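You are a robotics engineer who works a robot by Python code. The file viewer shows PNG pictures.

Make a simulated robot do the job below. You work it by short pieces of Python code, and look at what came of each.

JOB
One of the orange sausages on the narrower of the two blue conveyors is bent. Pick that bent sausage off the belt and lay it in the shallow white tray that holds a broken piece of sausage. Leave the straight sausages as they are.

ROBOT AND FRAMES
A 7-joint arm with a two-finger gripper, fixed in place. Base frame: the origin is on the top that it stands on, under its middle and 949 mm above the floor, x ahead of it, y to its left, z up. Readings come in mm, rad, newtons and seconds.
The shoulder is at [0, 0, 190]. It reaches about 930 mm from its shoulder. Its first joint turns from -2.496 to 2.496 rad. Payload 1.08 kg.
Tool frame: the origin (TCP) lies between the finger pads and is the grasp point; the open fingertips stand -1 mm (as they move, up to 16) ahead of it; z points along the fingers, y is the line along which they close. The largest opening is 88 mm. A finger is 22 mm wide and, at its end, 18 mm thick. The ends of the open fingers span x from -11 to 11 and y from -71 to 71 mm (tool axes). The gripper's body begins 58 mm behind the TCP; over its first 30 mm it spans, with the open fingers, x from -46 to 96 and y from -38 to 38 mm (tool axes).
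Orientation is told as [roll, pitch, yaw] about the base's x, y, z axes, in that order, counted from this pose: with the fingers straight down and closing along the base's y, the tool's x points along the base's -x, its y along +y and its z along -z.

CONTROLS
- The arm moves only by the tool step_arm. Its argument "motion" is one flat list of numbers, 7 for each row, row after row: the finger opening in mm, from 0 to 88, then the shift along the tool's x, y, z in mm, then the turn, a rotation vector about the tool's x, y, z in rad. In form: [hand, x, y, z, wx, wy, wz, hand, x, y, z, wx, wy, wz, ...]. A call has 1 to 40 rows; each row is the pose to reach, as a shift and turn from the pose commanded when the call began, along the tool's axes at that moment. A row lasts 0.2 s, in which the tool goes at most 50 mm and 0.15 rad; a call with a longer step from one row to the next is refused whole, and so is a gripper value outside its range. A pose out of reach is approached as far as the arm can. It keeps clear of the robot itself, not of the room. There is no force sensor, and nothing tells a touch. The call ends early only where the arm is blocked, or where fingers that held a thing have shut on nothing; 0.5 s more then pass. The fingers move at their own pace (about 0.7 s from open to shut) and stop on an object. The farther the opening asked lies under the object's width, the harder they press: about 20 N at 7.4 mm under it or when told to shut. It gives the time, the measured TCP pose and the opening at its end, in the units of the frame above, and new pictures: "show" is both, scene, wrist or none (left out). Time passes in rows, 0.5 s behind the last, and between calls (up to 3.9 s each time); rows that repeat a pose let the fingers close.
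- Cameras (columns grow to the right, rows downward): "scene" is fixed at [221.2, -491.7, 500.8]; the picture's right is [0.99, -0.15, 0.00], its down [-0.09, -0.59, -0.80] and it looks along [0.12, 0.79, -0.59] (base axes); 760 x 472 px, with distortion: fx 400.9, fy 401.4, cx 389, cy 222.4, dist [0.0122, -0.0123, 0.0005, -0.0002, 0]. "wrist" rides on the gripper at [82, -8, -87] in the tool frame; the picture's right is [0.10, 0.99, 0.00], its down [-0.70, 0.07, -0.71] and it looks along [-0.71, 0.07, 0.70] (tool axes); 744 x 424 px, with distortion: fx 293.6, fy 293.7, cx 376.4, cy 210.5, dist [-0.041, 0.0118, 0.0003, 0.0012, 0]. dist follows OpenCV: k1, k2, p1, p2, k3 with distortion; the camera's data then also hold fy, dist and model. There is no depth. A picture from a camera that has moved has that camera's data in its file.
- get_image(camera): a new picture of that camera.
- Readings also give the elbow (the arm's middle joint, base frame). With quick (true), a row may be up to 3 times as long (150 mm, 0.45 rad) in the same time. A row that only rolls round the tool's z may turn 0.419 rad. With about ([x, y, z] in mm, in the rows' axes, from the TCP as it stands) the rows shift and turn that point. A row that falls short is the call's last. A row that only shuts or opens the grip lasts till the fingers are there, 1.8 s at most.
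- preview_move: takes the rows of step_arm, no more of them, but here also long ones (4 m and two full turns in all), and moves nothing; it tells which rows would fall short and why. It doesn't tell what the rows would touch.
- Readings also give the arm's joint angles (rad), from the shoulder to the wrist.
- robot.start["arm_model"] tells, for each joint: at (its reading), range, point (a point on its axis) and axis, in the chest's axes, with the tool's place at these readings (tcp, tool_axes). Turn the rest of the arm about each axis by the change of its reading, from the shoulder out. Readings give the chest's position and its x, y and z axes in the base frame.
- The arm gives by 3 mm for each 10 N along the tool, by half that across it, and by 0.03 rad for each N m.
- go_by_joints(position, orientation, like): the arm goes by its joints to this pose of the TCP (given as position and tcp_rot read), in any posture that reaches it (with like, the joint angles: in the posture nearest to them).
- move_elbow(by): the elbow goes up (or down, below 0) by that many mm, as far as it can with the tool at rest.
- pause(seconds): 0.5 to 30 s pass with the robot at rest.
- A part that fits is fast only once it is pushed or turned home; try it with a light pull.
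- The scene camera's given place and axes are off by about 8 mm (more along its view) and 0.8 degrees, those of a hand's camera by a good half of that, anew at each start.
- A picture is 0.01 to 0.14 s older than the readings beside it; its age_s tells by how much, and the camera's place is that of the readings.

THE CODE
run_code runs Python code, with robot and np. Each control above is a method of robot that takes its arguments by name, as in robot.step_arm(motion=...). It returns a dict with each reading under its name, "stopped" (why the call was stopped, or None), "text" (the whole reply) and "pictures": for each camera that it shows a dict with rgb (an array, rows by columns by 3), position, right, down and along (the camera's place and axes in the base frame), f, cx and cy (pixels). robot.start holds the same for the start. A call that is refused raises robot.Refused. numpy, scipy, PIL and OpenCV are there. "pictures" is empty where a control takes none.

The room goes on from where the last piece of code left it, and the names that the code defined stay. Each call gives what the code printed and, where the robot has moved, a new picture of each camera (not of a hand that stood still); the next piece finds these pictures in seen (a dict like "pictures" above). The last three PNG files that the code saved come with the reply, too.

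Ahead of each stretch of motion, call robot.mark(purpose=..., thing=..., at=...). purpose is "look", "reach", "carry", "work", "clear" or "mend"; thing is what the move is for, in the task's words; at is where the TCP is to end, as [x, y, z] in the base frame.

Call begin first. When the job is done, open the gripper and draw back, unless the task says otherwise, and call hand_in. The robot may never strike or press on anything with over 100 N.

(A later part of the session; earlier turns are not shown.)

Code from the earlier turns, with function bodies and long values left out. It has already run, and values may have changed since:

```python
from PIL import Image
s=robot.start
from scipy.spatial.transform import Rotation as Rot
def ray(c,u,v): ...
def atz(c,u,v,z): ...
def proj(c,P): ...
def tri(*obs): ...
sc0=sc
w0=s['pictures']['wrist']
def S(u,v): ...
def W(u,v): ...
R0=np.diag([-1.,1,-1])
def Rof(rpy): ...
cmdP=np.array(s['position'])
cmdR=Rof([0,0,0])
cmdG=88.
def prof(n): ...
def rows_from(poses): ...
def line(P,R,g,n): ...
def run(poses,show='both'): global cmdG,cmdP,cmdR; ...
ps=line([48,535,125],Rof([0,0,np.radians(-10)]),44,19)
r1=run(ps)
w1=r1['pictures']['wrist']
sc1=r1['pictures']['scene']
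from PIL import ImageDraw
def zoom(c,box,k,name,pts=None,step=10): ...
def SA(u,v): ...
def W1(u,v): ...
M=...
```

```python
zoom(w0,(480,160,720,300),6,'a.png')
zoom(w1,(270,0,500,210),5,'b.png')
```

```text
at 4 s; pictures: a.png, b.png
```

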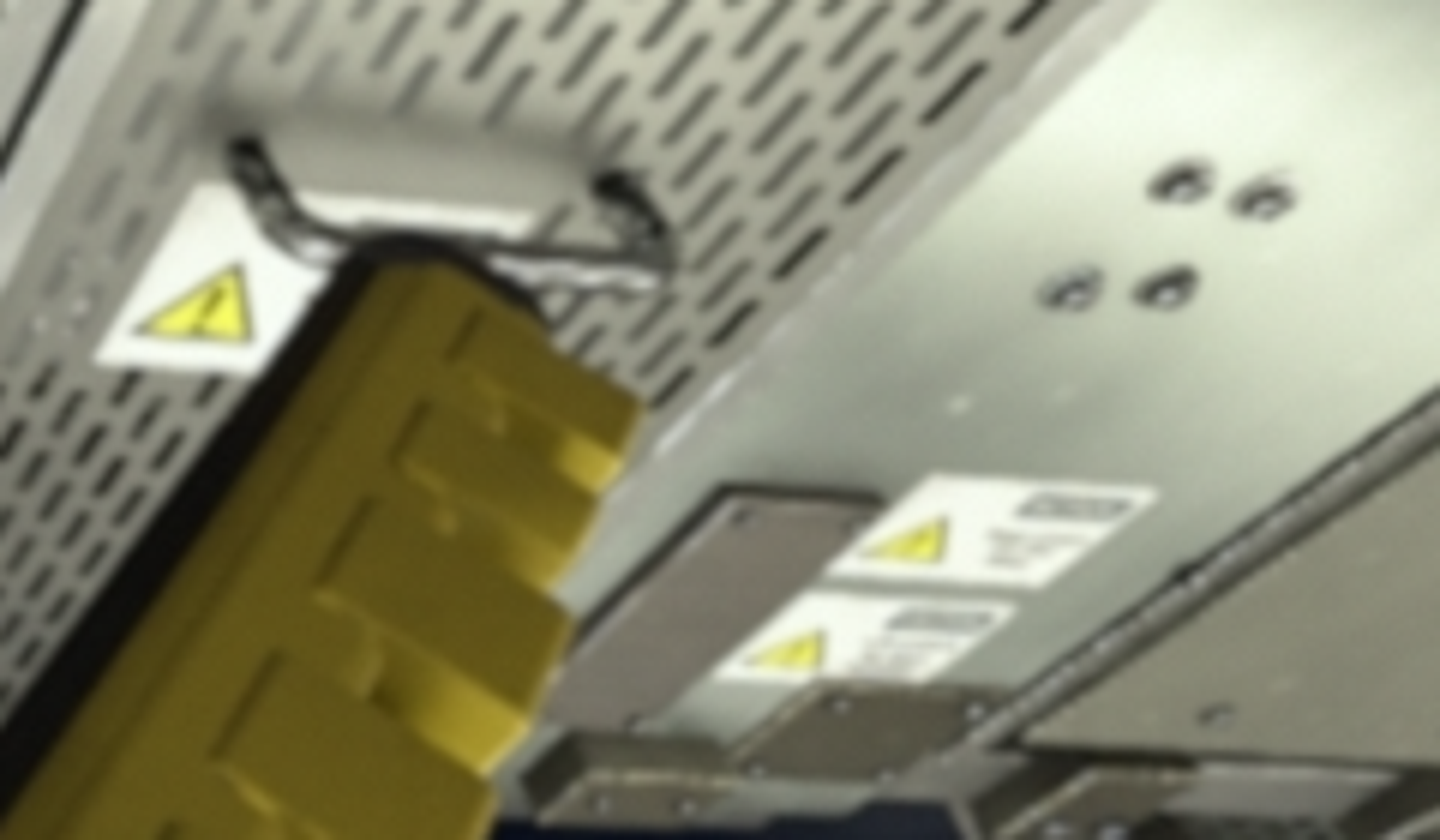

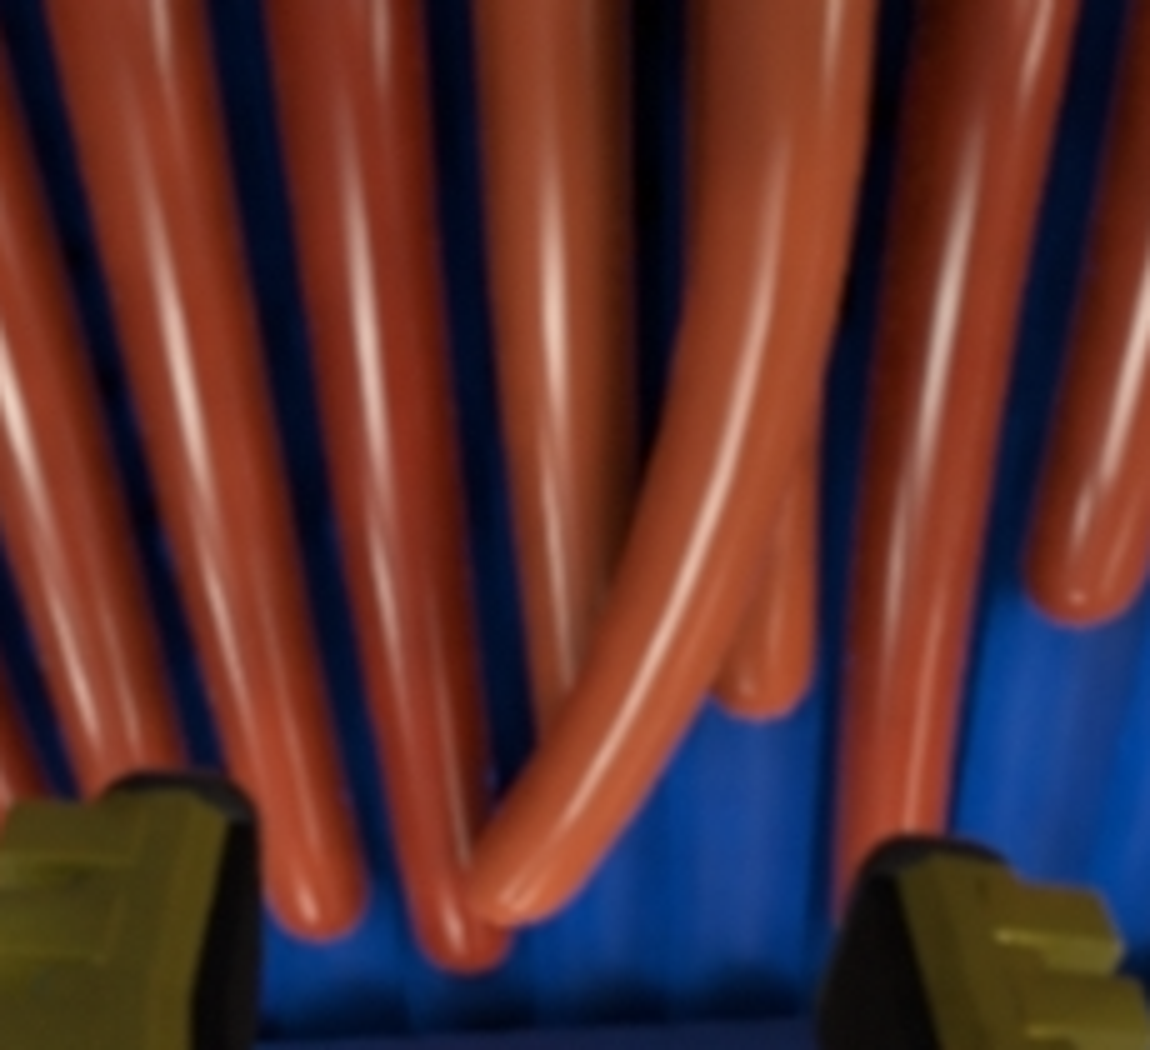

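```python
from scipy.optimize import least_squares
def Z(n,x0,y0,k): return lambda u,v:(n,x0+u/k-.5,y0+v/k-.5)
sa=Z('s',200,80,8); st=Z('s',420,265,6); sm=Z('s',325,95,6); sg0=Z('s',390,0,9); sg1=Z('s',200,50,8)
w0t=Z('w0',100,0,5); w0m=Z('w0',480,160,6); w1f=Z('w1',0,0,2); w1t=Z('w1',70,255,7); w1m=Z('w1',330,230,5); w1b=Z('w1',270,0,5)
F={n:[('s',a[1],a[2]),('w1',b[1],b[2])] for n,a,b in M}
F['bent']=[sa(757,540),w1b(522,872)]
F['b']=[sa(845,602),w1b(464,925)];F['c']=[sa(818,637),w1b(317,890)];F['m']=[sa(670,487),w1b(1085,567)]
F.update(dict(piece=[st(438,358),w0t(577,113),w1t(503,190)],cpp=[st(800,98),w0t(915,660),w1t(982,452)],cpm=[st(1058,475),w0t(465,638),w1t(585,463)],
 stain=[('s',635.5,308.5),('w0',257,184),w1t(988,550)],warn1=[('s',580.5,233.5),('w0',368.5,200.5)],
 warn2=[sm(1198,440),w0m(208,312),w1m(418,520)],s1=[sm(824,200),w0m(1181,183),w1m(1102,395)],s2=[sm(811,177),w0m(1263,198),w1m(1175,395)],
 s3=[sm(908,194),w0m(1070,290),w1m(1071,445)],s4=[sm(881,171),w0m(1166,288),w1m(1143,438)],
 warn3=[sm(1110,146),w0m(915,545),w1m(1073,553)],warn4=[sm(1236,133),w0m(795,655),w1m(1037,604)],lab=[sm(1000,100),w0m(1160,488),w1m(1248,516)]))
cams={'s':sc0,'w0':w0,'w1':w1}
def adj(c,d):
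    c=dict(c);R=np.array([c['right'],c['down'],c['along']]).T
    c['position']=np.array(c['position'])+R@d[3:]
    R=R@Rot.from_rotvec(d[:3]).as_matrix()
    c['right'],c['down'],c['along']=R.T
    return c
def toolpt(r,p): return np.array(r['position'])+Rof(r['tcp_rot'])@np.array(p,float)
known=[(sg0(695,880),toolpt(s,[0,-57,-1]),1.5),(sg0(505,678),toolpt(s,[0,55,-1]),1.5),(sg1(485,578),toolpt(r1,[0,-32,12]),1.2),(sg1(540,507),toolpt(r1,[0,25,12]),1.2)]
flat=['A','b','c','f','g','h','i','j','k','l','m','n','p']
def BA(verbose=True):
    names=list(F);wn=[k for k in cams if k!='s']
    P0=np.array([tri(*[(cams[c],u,v) for c,u,v in F[n]])[0] for n in names])
    def unpack(x):
        C={'s':adj(cams['s'],x[:6])}
        for i,k in enumerate(wn): C[k]=adj(cams[k],x[6:12]+x[12+6*i:18+6*i])
        return C,x[12+6*len(wn):].reshape(-1,3)
    def res(x):
        C,P=unpack(x)
        r=[x[:3]/.010,x[3:6]/np.array([6,6,10]),x[6:9]/.006,x[9:12]/3.5]
        for i in range(len(wn)): r+=[x[12+6*i:15+6*i]/.0015,x[15+6*i:18+6*i]/.6]
        for n,p in zip(names,P):
            for c,u,v in F[n]: r.append((proj(C[c],p)[0]-[u,v])/(.5 if c=='s' else .8))
        for (c,u,v),p,sg in known: r.append((proj(C[c],p)[0]-[u,v])/sg)
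        z=np.array([P[names.index(n)][2] for n in flat]);r.append((z-z.mean())/.7)
        return np.concatenate(r)
    x0=np.r_[np.zeros(12+6*len(wn)),P0.ravel()]
    o=least_squares(res,x0,x_scale='jac',loss='soft_l1',f_scale=2)
    C,P=unpack(o.x);sd=np.sqrt(np.diag(np.linalg.inv(o.jac.T@o.jac)))[12+6*len(wn):].reshape(-1,3)
    print('cost',o.cost,len(o.fun)-len(x0),'scene',np.degrees(o.x[:3]),o.x[3:6],'wrist',np.degrees(o.x[6:9]),o.x[9:12])
    if verbose:
        for n,p,e in zip(names,P,sd): print(n,p,e,[np.round(np.linalg.norm(proj(C[c],p)[0]-[u,v]),1).item() for c,u,v in F[n]])
    return C,dict(zip(names,P)),o.x
C,PT,X=BA()
zb=PT['bent'][2]
for a,b in [((692,10),(878,10)),((690,150),(862,150)),((682,300),(838,310)),((640,490),(785,500)),((590,650),(715,680))]:
    A_=atz(C['w1'],*w1b(*a)[1:],zb);B_=atz(C['w1'],*w1b(*b)[1:],zb);print((A_+B_)/2,np.linalg.norm(A_-B_))
print([atz(C['s'],*sa(u,v)[1:],zb) for u,v in [(352,533),(450,527),(550,521),(650,527),(757,540)]])
```

```text
cost 12.887646254369749 72 scene [-0.1 -0.1  0.3] [-9.2 -5.7  2.9] wrist [0.1 0.4 0. ] [-1.3  2.1  2.8]
bent [112.  527.1  26.9] [2.  2.9 2.1] [0.4, 0.3]
A [139.6 713.    7.7] [2.1 3.4 1.9] [0.1, 0.1]
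b [138.4 514.7   7.7] [1.9 2.9 1.9] [0.2, 0.2]
c [129.  489.6   7.6] [1.9 2.9 1.9] [0.2, 0.2]
f [107.2 413.2   7.6] [1.9 3.  1.9] [0.2, 0.2]
g [101.2 388.5   7.9] [1.9 3.  1.9] [0.2, 0.1]
h [131.4 362.4   7.5] [1.9 3.  1.9] [0.1, 0.1]
i [131.8 338.9   8. ] [1.9 3.  1.9] [0.3, 0.3]
j [144.5 313.2   7.7] [1.9 3.1 1.9] [0.3, 0.3]
k [153.3 291.3   7.6] [2.  3.1 1.9] [0.2, 0.1]
l [153.3 263.7   7.6] [2.  3.1 1.9] [0.1, 0.2]
m [ 75.7 613.4   7.8] [1.9 3.1 1.9] [0.2, 0.1]
n [ 55.4 639.9   7.7] [1.9 3.2 1.9] [0.1, 0.1]
p [ 38.6 688.8   7.7] [1.9 3.4 1.9] [0.1, 0.0]
piece [ 487.4  -11.2 -122.7] [2.4 3.3 2.6] [0.2, 0.5, 0.4]
cpp [ 650.4   69.7 -111. ] [2.6 3.5 2.9] [0.4, 1.2, 0.3]
cpm [ 654.6  -89.7 -113.6] [2.7 3.7 2.8] [0.4, 0.5, 1.0]
stain [ 798.9   -8.8 -136.2] [3.  3.9 3.2] [0.1, 0.3, 0.6]
warn1 [ 818.5  238.1 -133. ] [3.5 3.9 4.1] [0.3, 0.8]
warn2 [ 822.5  588.1 -133.6] [3.5 4.  4.1] [0.2, 0.1, 0.6]
s1 [ 725.7  950.4 -144.8] [3.9 4.8 4.4] [0.3, 0.2, 0.3]
s2 [ 729.3  990.3 -145.1] [4.  4.9 4.5] [0.2, 0.1, 0.1]
s3 [ 784.7  953.6 -145.3] [4.1 5.  4.6] [0.1, 0.2, 0.2]
s4 [ 778.2  991.2 -144.2] [4.2 5.1 4.6] [0.0, 0.0, 0.0]
warn3 [ 949.7 1012.1 -145.6] [5.2 5.6 5.2] [0.3, 0.7, 0.2]
warn4 [1045.9 1020.7 -147.1] [5.7 5.9 5.5] [0.1, 0.4, 0.2]
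lab [ 902.9 1103.6 -146.3] [5.2 6.  5.3] [0.3, 0.5, 0.2]
[  0.1 562.8  26.9] 19.53529573321641
[ 13.3 562.5  26.9] 19.0991248757473
[ 29.6 561.3  26.9] 18.645092870652622
[ 52.7 556.1  26.9] 18.908206479005134
[ 76.9 548.2  26.9] 18.49060443112335
[array([-23.2, 553.2,  26.9]), array([  8.9, 552.5,  26.9]), array([ 41.8, 551.7,  26.9]), array([ 75.5, 541.4,  26.9]), array([111.4, 525.5,  26.9])]
at 4 s; pictures: none, as the robot has not moved
```

```python
def intool(c,r,u,v,x):
    o,d=ray(c,u,v);R=Rof(r['tcp_rot']);o=R.T@(o-np.array(r['position']));d=R.T@d
    return o+d*(x-o[0])/d[0]
for x in (11,7):
    print(x,[intool(C['w1'],r1,*w1b(u,v)[1:],x) for u,v in [(170,772),(245,795),(915,835),(865,855)]])
    print(x,[intool(w1,r1,*w1b(u,v)[1:],x) for u,v in [(170,772),(245,795),(915,835),(865,855)]])
    print(x,[intool(C['w0'],s,u,v,x) for u,v in [(205,171),(548,199)]])
arc=np.array([[-23,557,25],[0,561,25],[13.3,562,25.5],[29.6,561,26],[52.7,556.1,26.5],[76.9,548.2,26.9],[112,527.1,26.9]])
zoom(sc1,(225,125,315,170),14,'a.png',proj(C['s'],arc))
zoom(w1,(270,0,500,210),5,'b.png',proj(C['w1'],arc))
```

```text
11 [array([ 11. , -29.8,  11.8]), array([ 11. , -23.6,   9.6]), array([11. , 30.6, 11.7]), array([11. , 25.8,  8.4])]
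11 [array([ 11. , -30.9,  16.1]), array([ 11. , -24.4,  13.7]), array([11. , 32.4, 15.9]), array([11. , 27.4, 12.5])]
11 [array([ 11. , -62.6,  -5.7]), array([11. , 61.8, -6.5])]
7 [array([  7. , -31. ,  17.5]), array([  7. , -24.4,  15.1]), array([ 7. , 32.9, 17.4]), array([ 7. , 27.8, 13.9])]
7 [array([  7. , -32.1,  21.7]), array([  7. , -25.3,  19.2]), array([ 7. , 34.6, 21.6]), array([ 7. , 29.4, 17.9])]
7 [array([  7. , -65.7,  -0.9]), array([ 7. , 66.2, -1.7])]
at 4 s; pictures: a.png, b.png
```

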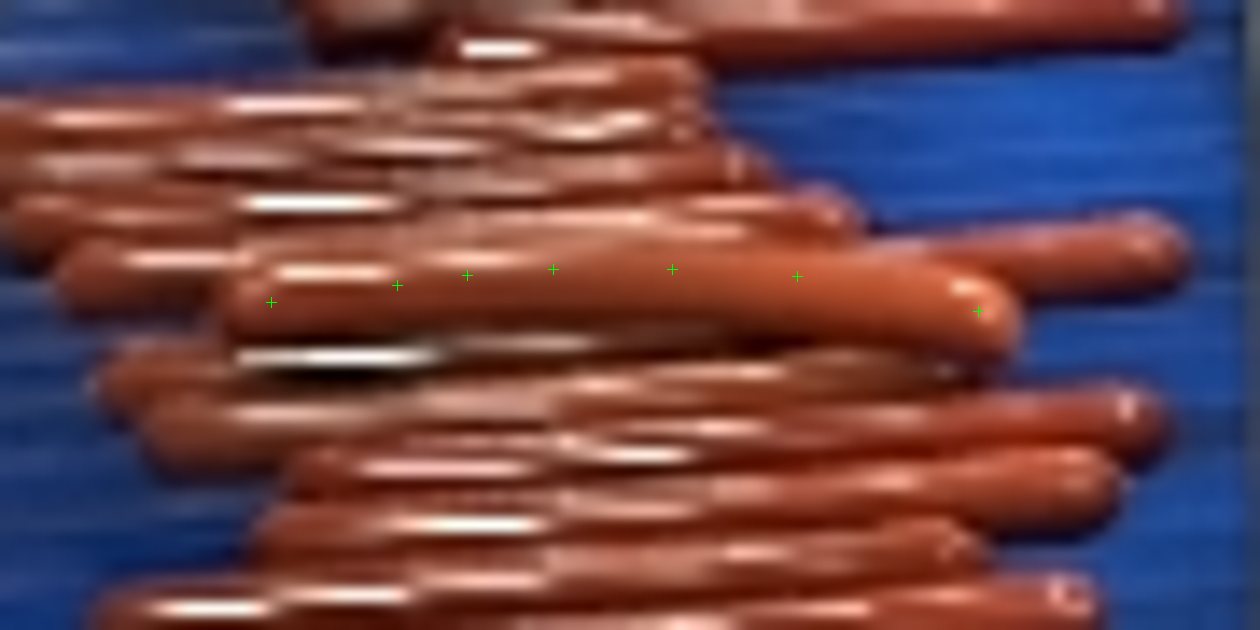

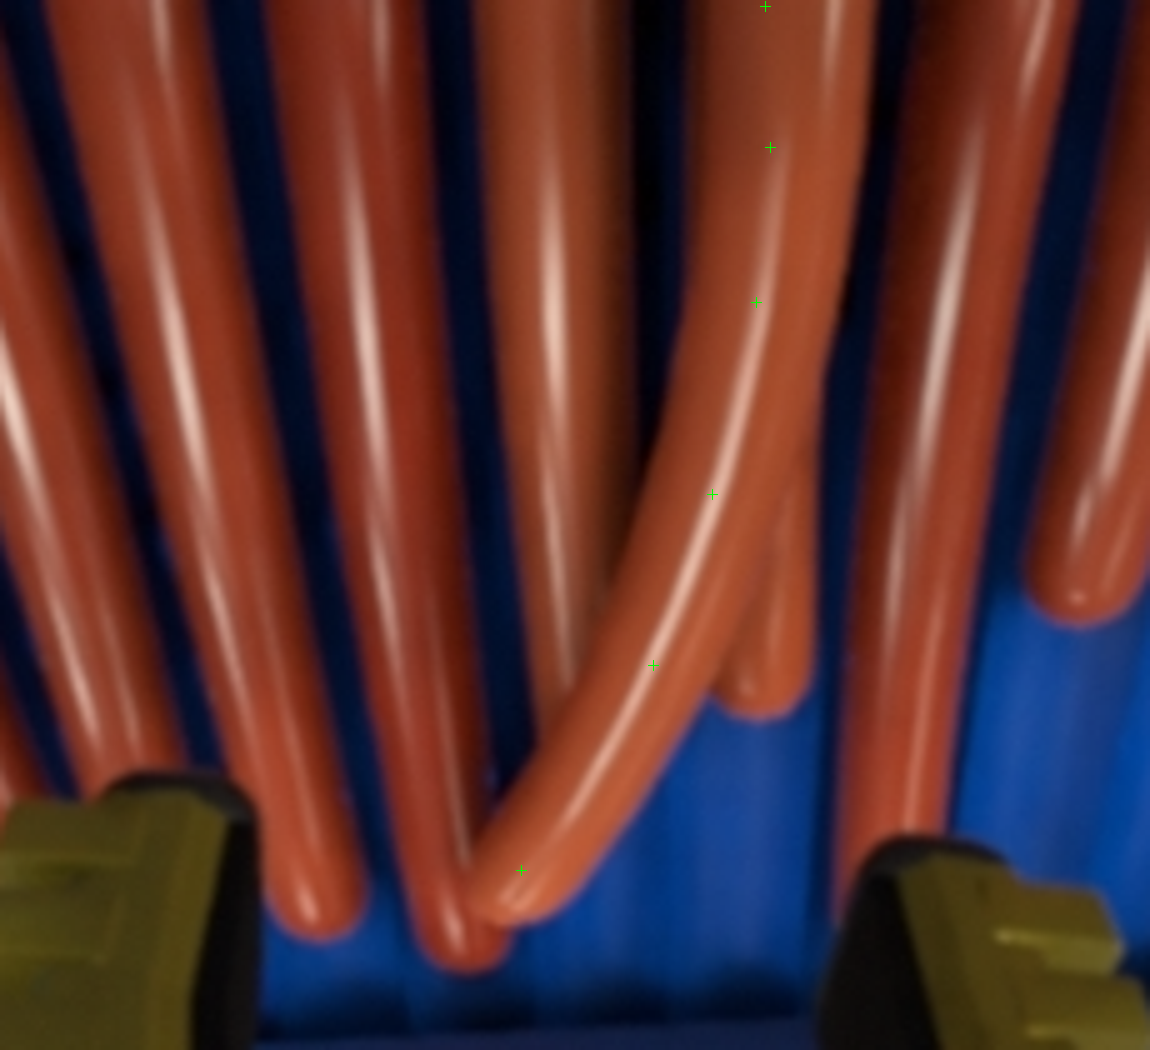

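```python
robot.mark(purpose='reach',thing='bent sausage',at=[47,557,35])
r2=run(line([46.5,559,62],Rof([0,0,np.radians(-13)]),36,6))
w2=r2['pictures']['wrist']; sc2=r2['pictures']['scene']
c2=adj(w2,X[6:12])
nm=['bent']+flat
pp=proj(c2,np.array([PT[n] for n in nm]))
print(dict(zip(nm,(pp+.5)*2)))
zoom(w2,(0,0,744,424),2,'a.png',np.r_[proj(c2,arc),pp])
zoom(sc2,(225,100,315,170),14,'b.png')
```

```text
time: 5.8
position: [48.3, 556.6, 61.3]
tcp_rot: [-0.005, -0.002, -0.222]
grip_width: 37.2
joint angles: [-1.044, 0.489, -0.307, 0.093, 0.061, 0.429, 1.861]
elbow: [60.3, 386.6, 352.9]
joints allow a turn about the tool's z of: [1.222, -4.887]
chest position: [-1.8, 0.3, 276.0]
chest axes: [[1.0, 0.0, 0.0], [0.0, 1.0, 0.0], [0.0, 0.0, 1.0]] 
stopped: None cmd [ 46.5 559.   62. ]
{'bent': array([686.5, 481.7]), 'A': array([1215.3,  449.2]), 'b': array([671.8, 488.2]), 'c': array([600.4, 477.2]), 'f': array([378.7, 453.7]), 'g': array([306.1, 448.5]), 'h': array([296.5, 503.3]), 'i': array([244.5, 508.7]), 'j': array([213. , 529.7]), 'k': array([184.3, 544. ]), 'l': array([129.8, 547.5]), 'm': array([959.5, 330.2]), 'n': array([1070.3,  259.4]), 'p': array([1293.9,  178.5])}
at 6 s; pictures: scene, wrist, a.png, b.png
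```

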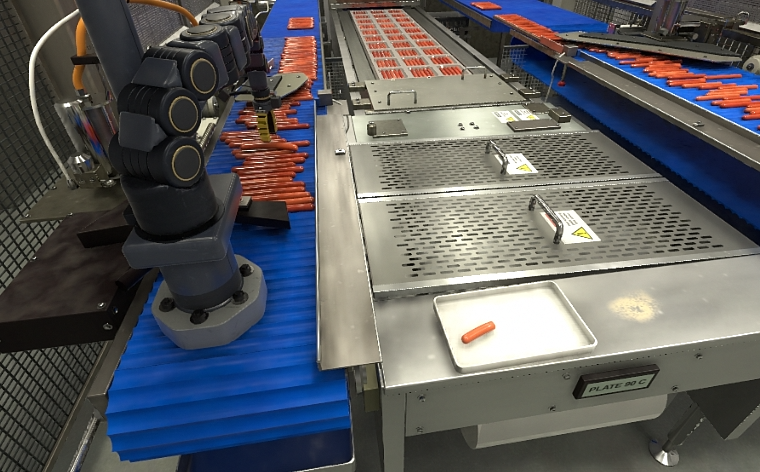

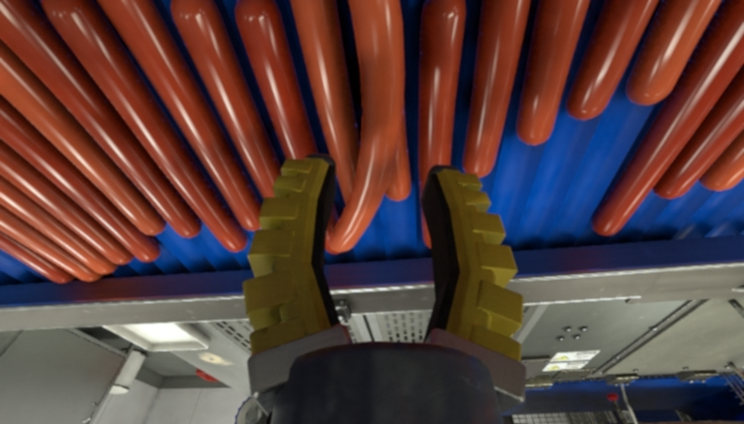

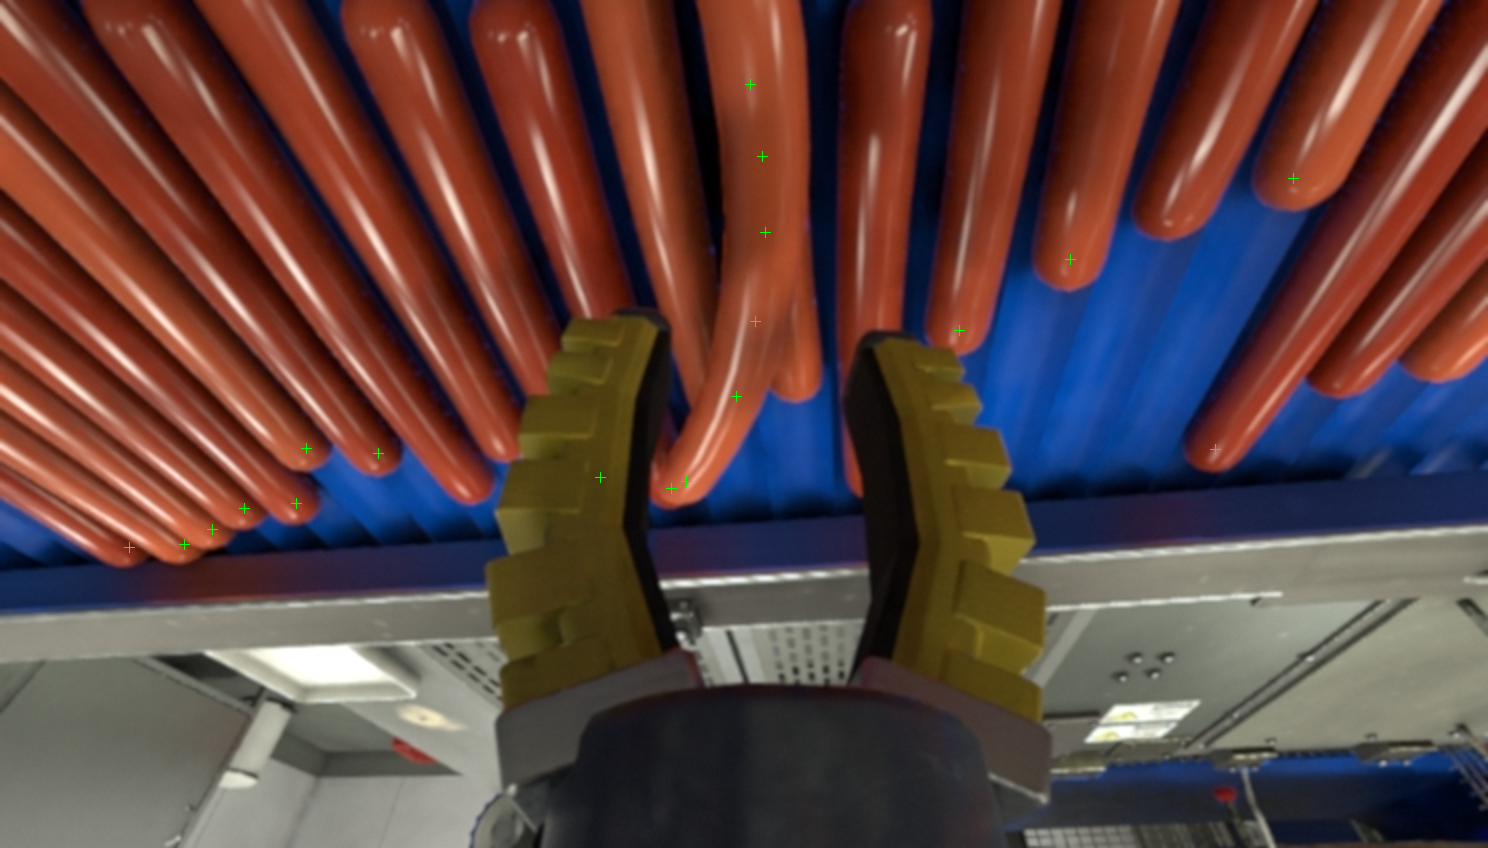

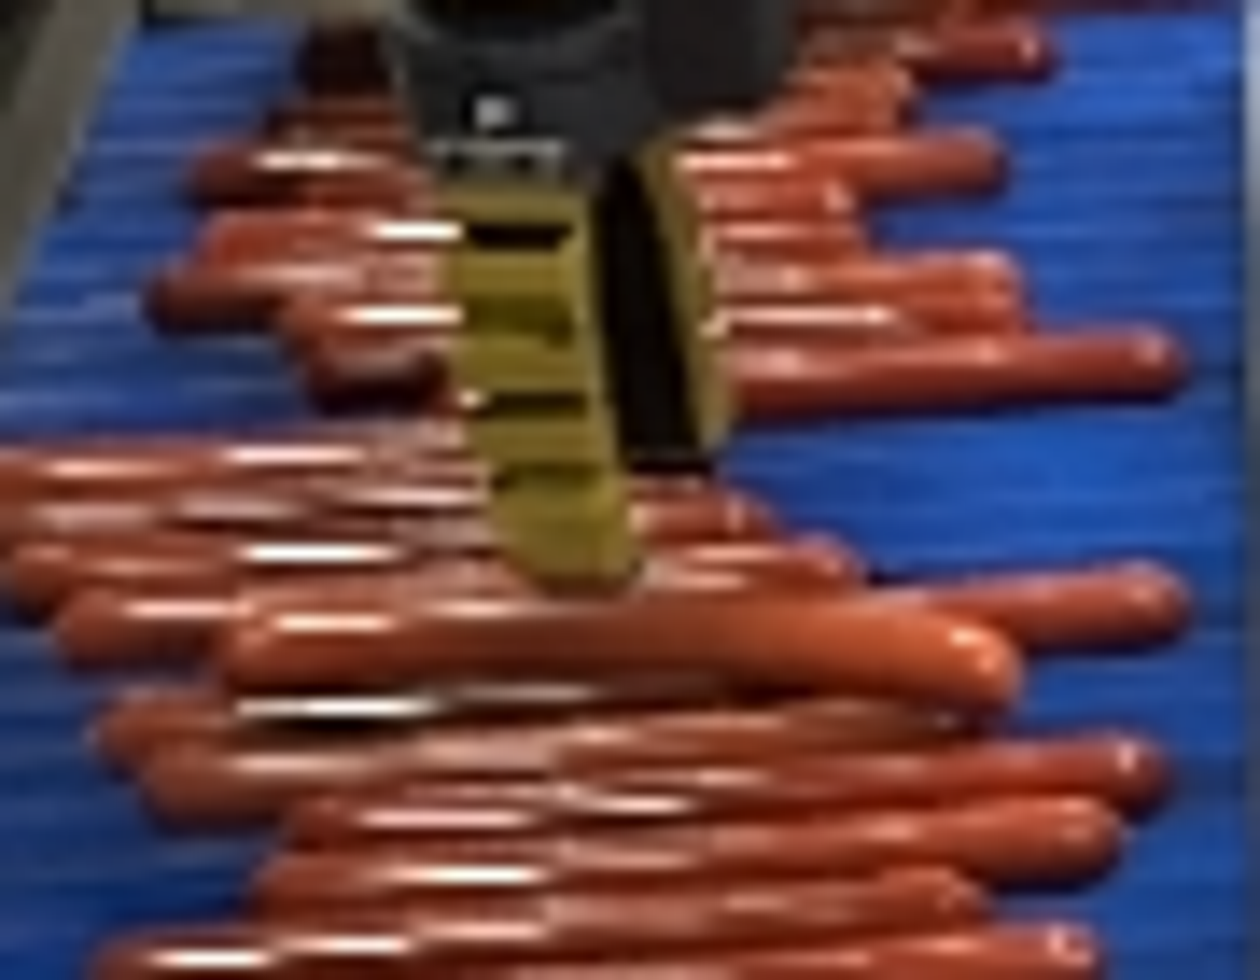

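```python
ps=line([46,559.3,35.3],cmdR,36,4)
ps+=[(12,ps[-1][1],ps[-1][2])]
r3=run(ps)
w3=r3['pictures']['wrist']; sc3=r3['pictures']['scene']
c3=adj(w3,X[6:12])
zoom(w3,(0,0,744,424),2,'a.png',np.r_[proj(c3,arc),proj(c3,np.array([PT[n] for n in nm]))])
zoom(sc3,(225,100,315,170),14,'b.png')
```

```text
time: 7.7
position: [46.5, 557.3, 33.5]
tcp_rot: [-0.003, -0.002, -0.222]
grip_width: 15.1
joint angles: [-1.056, 0.513, -0.298, 0.087, 0.017, 0.417, 1.869]
elbow: [57.0, 389.4, 331.7]
joints allow a turn about the tool's z of: [1.222, -4.887]
chest position: [-1.8, 0.3, 276.0]
chest axes: [[1.0, 0.0, 0.0], [0.0, 1.0, 0.0], [0.0, 0.0, 1.0]] 
stopped: None cmd [ 46.  559.3  35.3]
at 8 s; pictures: scene, wrist, a.png, b.png
```

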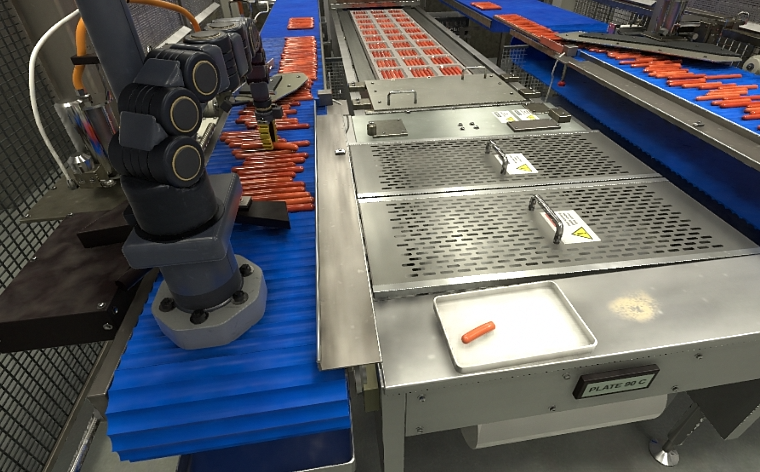

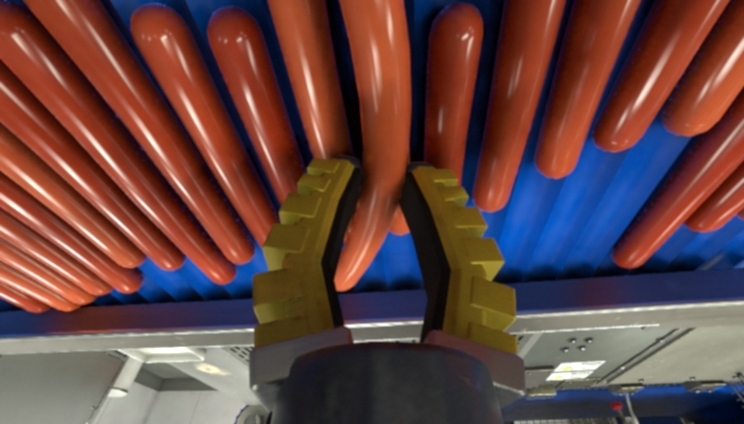

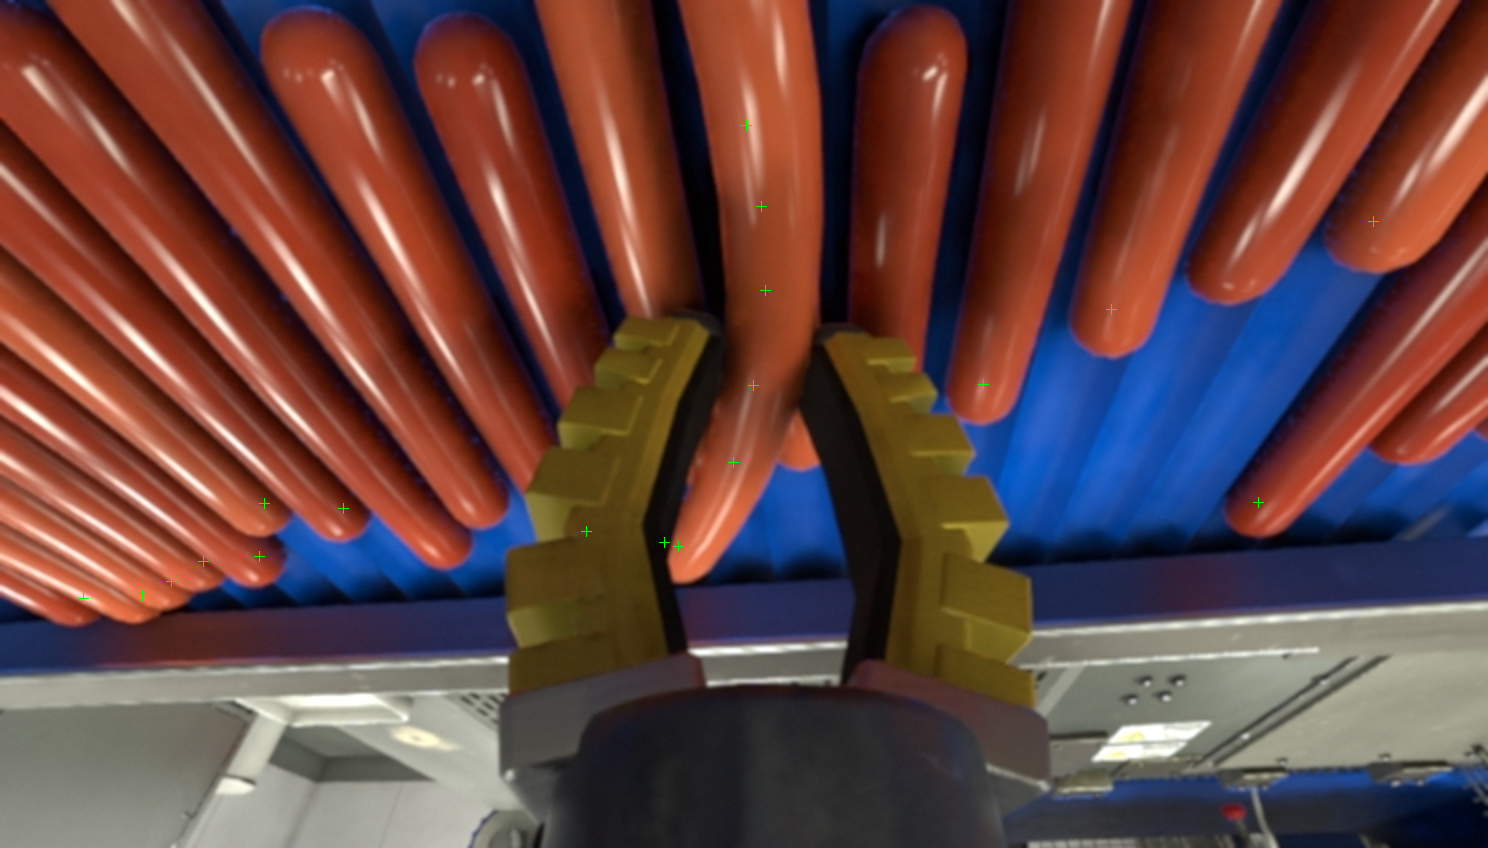

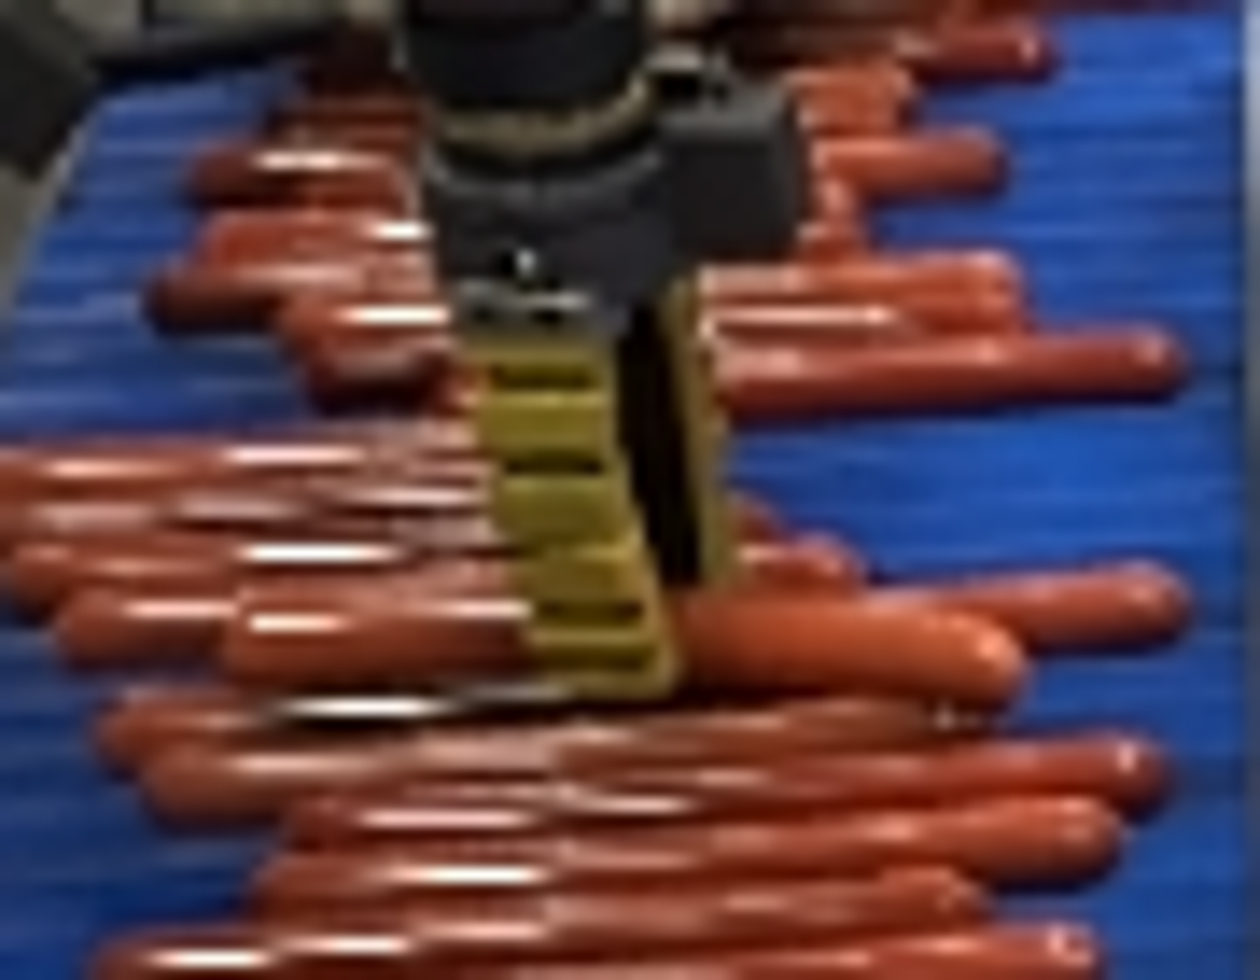

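```python
robot.mark(purpose='carry',thing='bent sausage',at=[565,3,-114])
r4=run(line([52,553,110],cmdR,12,6))
w4=r4['pictures']['wrist']; sc4=r4['pictures']['scene']
zoom(w4,(0,0,744,424),2,'a.png')
zoom(sc4,(215,90,325,180),11,'b.png')
```

```text
time: 9.2
position: [52.2, 551.1, 109.3]
tcp_rot: [-0.004, -0.002, -0.222]
grip_width: 14.4
joint angles: [-1.018, 0.44, -0.321, 0.11, 0.154, 0.447, 1.831]
elbow: [59.3, 377.0, 396.8]
joints allow a turn about the tool's z of: [1.222, -4.887]
chest position: [-1.8, 0.3, 276.0]
chest axes: [[1.0, 0.0, 0.0], [0.0, 1.0, 0.0], [0.0, 0.0, 1.0]] 
stopped: None cmd [ 52. 553. 110.]
at 9 s; pictures: scene, wrist, a.png, b.png
```

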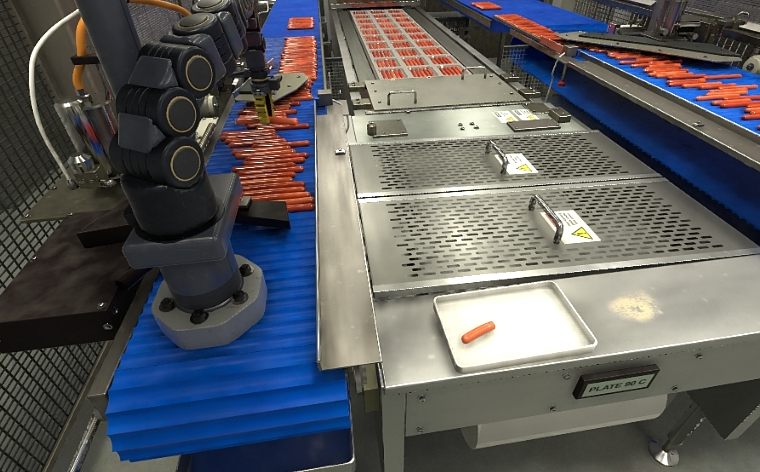

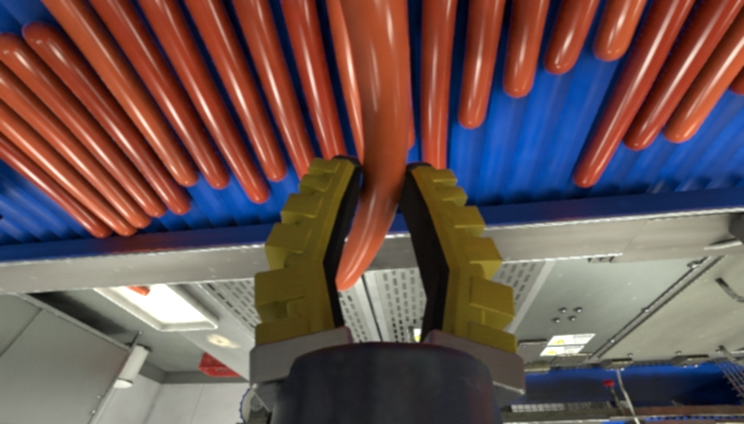

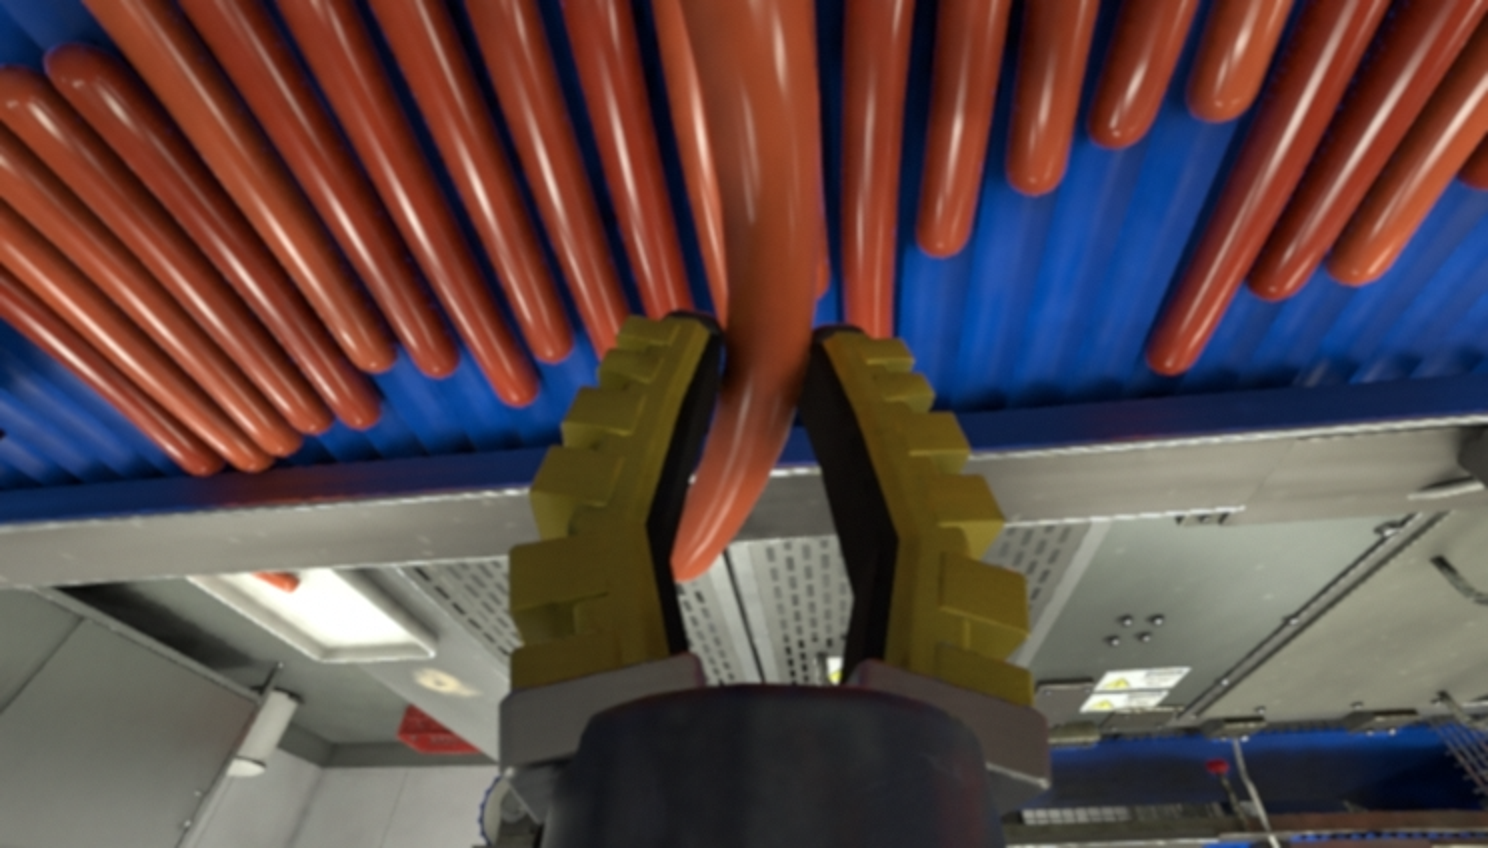

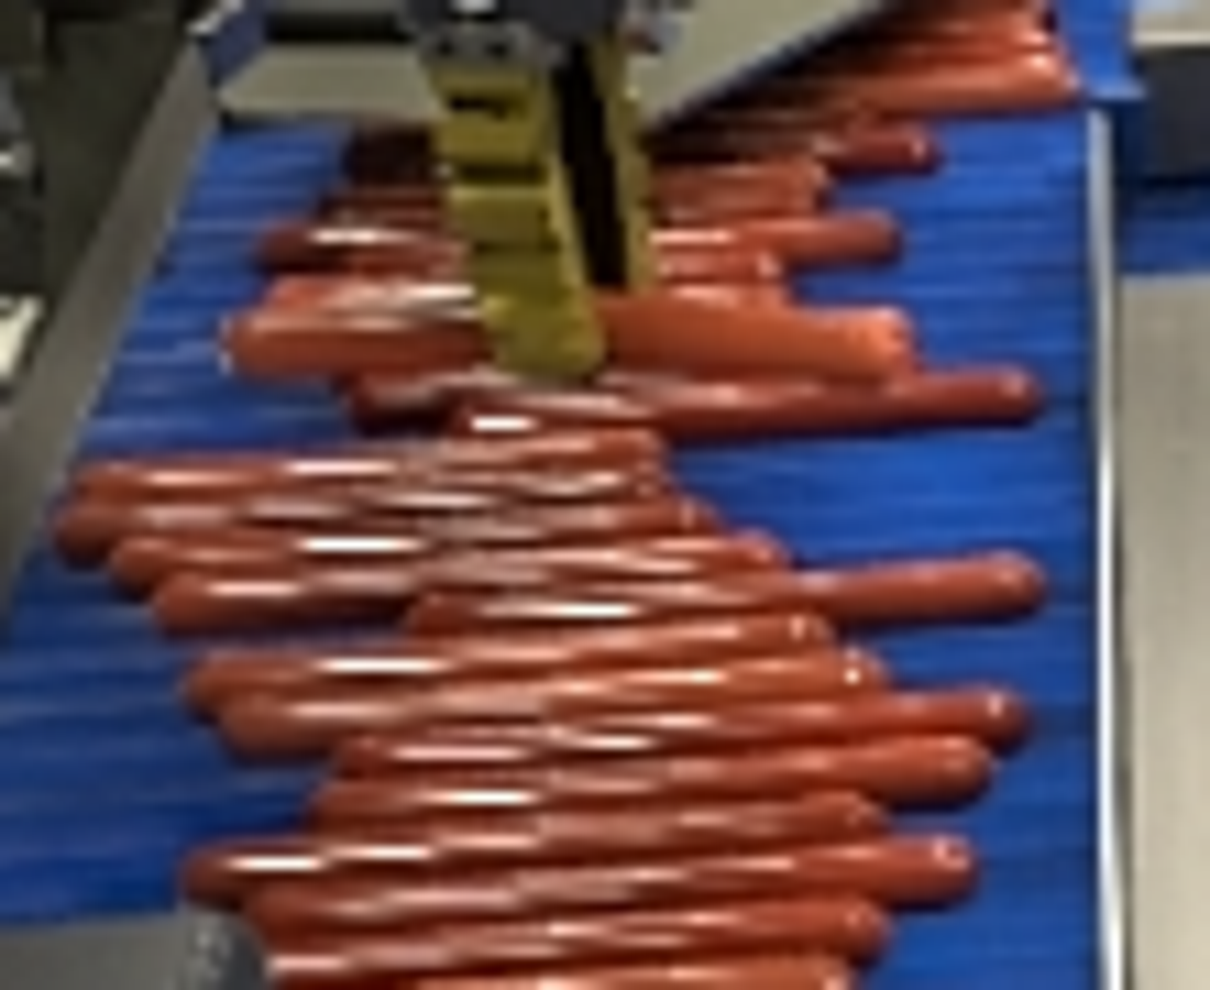

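```python
def bez(ctrl,R,g,n):
    ctrl=np.array([cmdP]+ctrl,float);t=np.linspace(0,1,400)[:,None]
    B=(1-t)**3*ctrl[0]+3*t*(1-t)**2*ctrl[1]+3*t*t*(1-t)*ctrl[2]+t**3*ctrl[3]
    L=np.r_[0,np.cumsum(np.linalg.norm(np.diff(B,axis=0),axis=1))];rv=Rot.from_matrix(cmdR.T@R).as_rotvec()
    print('len',L[-1])
    return [(g,np.array([np.interp(a*L[-1],L,B[:,i]) for i in range(3)]),cmdR@Rot.from_rotvec(rv*a).as_matrix()) for a in prof(n)]
ps=bez([[280,440,125],[555,50,120],[565,4,-60]],Rof([0,0,np.radians(-35)]),12,28)
pv=robot.preview_move(motion=rows_from(ps+[(12,np.array([565,4,-116.]),ps[-1][2])]))['text'];print(pv)
if 'every row is in reach' in pv:
    r5=run(ps)
    w5=r5['pictures']['wrist']; sc5=r5['pictures']['scene']
    c5=adj(w5,X[6:12])
    pp=proj(c5,np.array([PT[n] for n in ['piece','cpp','cpm','stain','warn1']]));print((pp+.5)*2)
    zoom(w5,(0,0,744,424),2,'a.png',pp)
    zoom(sc5,(420,235,620,385),6,'b.png')
```

```text
len 817.1437289040271
would fall short: row 29 (row 29: joint 2 at its end (1 is at the shoulder); short by 17.0 mm and 0.0 rad; no clear posture reaches the last pose from here; it does with the tool turned by [0.209, -0.157, 0.0] rad about the base axes)
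at 9 s; pictures: scene, wrist
```

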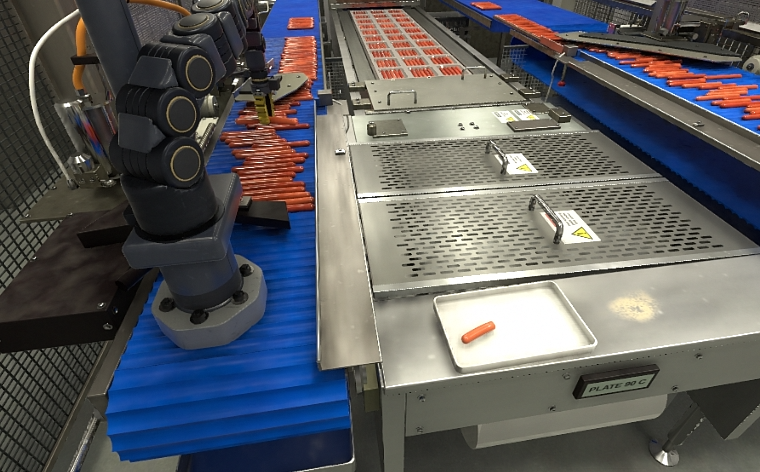

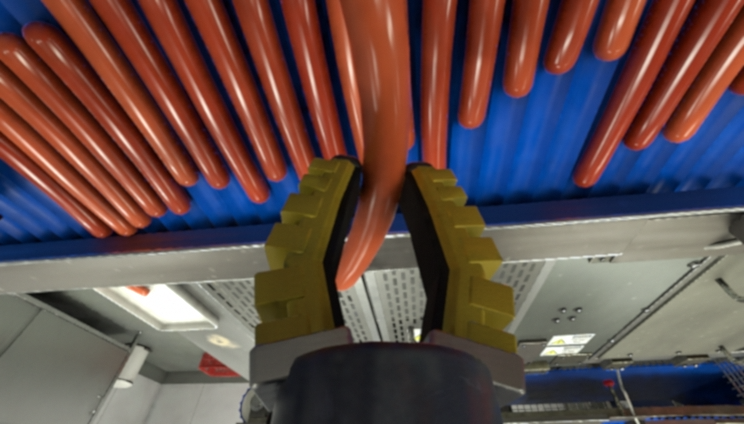

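```python
import io,contextlib
def tryit(x,y,yaw,z=-116,rv=(0,0,0)):
    R=Rot.from_rotvec(rv).as_matrix()@Rof([0,0,np.radians(yaw)])
    with contextlib.redirect_stdout(io.StringIO()):
        ps=bez([[280,440,125],[x-10,y+46,120],[x,y,-60]],R,12,28)
    ex=[(12,np.array([x,y,zz],float),R) for zz in np.linspace(-60,z,6)[1:]]
    print((x,y,yaw,z,rv),robot.preview_move(motion=rows_from(ps+ex))['text'])
    return ps
for a in [(565,4,-35),(555,20,0),(555,20,-13),(545,15,-25),(530,25,-5),(580,0,-45),(565,4,0),(565,-10,30)]: tryit(*a)
```

```text
(565, 4, -35, -116, (0, 0, 0)) would fall short: row 32, 33 (row 32: joint 2 at its end (1 is at the shoulder); short by 8.0 mm and 0.0 rad; no clear posture reaches the last pose from here; it does with the tool turned by [0.209, -0.157, 0.0] rad about the base axes)
(555, 20, 0, -116, (0, 0, 0)) would fall short: row 33 (row 33: joint 2 at its end (1 is at the shoulder); short by 4.0 mm and 0.0 rad; no clear posture reaches the last pose from here; it does with the tool turned by [0.192, -0.192, 0.0] rad about the base axes)
(555, 20, -13, -116, (0, 0, 0)) would fall short: row 33 (row 33: joint 2 at its end (1 is at the shoulder); short by 4.0 mm and 0.0 rad; no clear posture reaches the last pose from here; it does with the tool turned by [0.262, -0.052, 0.0] rad about the base axes)
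(545, 15, -25, -116, (0, 0, 0)) every row is in reach
(530, 25, -5, -116, (0, 0, 0)) every row is in reach
(580, 0, -45, -116, (0, 0, 0)) would fall short: row 29, 30, 31, 32, 33 (row 29: joint 2 at its end (1 is at the shoulder); short by 6.0 mm and 0.0 rad; no clear posture reaches the last pose from here; it does with the tool turned by [0.192, -0.192, 0.0] rad about the base axes)
(565, 4, 0, -116, (0, 0, 0)) would fall short: row 32, 33 (row 32: joint 2 at its end (1 is at the shoulder); short by 8.0 mm and 0.0 rad; no clear posture reaches the last pose from here; it does with the tool turned by [0.192, -0.192, 0.0] rad about the base axes)
(565, -10, 30, -116, (0, 0, 0)) would fall short: row 32, 33 (row 32: joint 2 at its end (1 is at the shoulder); short by 8.0 mm and 0.0 rad; no clear posture reaches the last pose from here; it does with the tool turned by [-0.227, -0.14, 0.0] rad about the base axes)
at 9 s; pictures: scene, wrist
```

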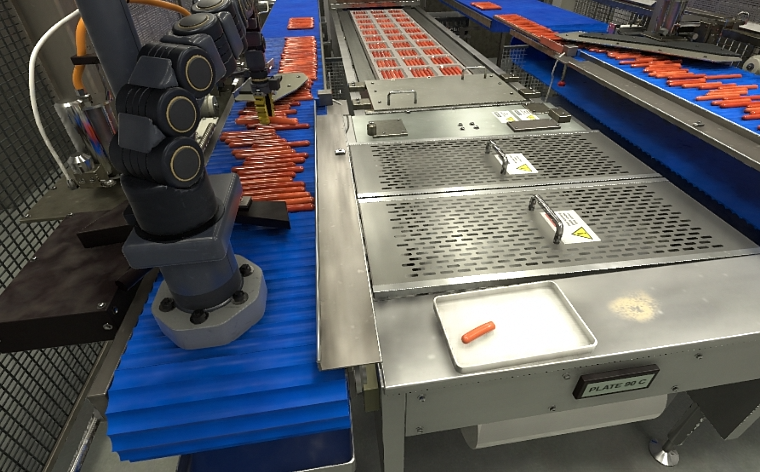

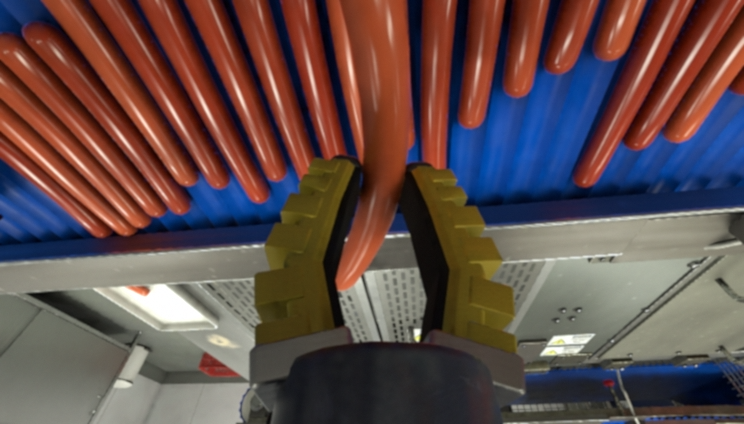

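```python
ps=tryit(533,14,-29,-120)
pv=robot.preview_move(motion=rows_from(ps+[(12,np.array([533,14,zz]),ps[-1][2]) for zz in (-75.,-90.,-105.,-118.)]))['text']
if 'every row is in reach' in pv:
    robot.mark(purpose='carry',thing='bent sausage',at=[533,13,-115])
    r5=run(ps)
    w5=r5['pictures']['wrist']; sc5=r5['pictures']['scene']
    c5=adj(w5,X[6:12])
    pp=proj(c5,np.array([PT[n] for n in ['piece','cpp','cpm','stain','warn1']]));print((pp+.5)*2)
    zoom(w5,(0,0,744,424),2,'a.png',pp)
    zoom(sc5,(420,235,620,385),6,'b.png')
```

```text
(533, 14, -29, -120, (0, 0, 0)) every row is in reach
time: 15.1
position: [533.3, 13.3, -62.0]
tcp_rot: [-0.001, -0.001, -0.504]
grip_width: 14.4
joint angles: [-0.133, 0.539, 0.075, 0.159, 0.009, 0.297, 0.482]
elbow: [400.2, 16.1, 281.8]
joints allow a turn about the tool's z of: [2.618, -3.665]
chest position: [-1.8, 0.3, 276.0]
chest axes: [[1.0, 0.0, 0.0], [0.0, 1.0, 0.0], [0.0, 0.0, 1.0]] 
stopped: None cmd [533.  14. -60.]
[[ 583.3  113.2]
 [1019.9  473.8]
 [ 646.   565.1]
 [ 890.9  621.1]
 [1371.   550.4]]
at 15 s; pictures: scene, wrist, a.png, b.png
```

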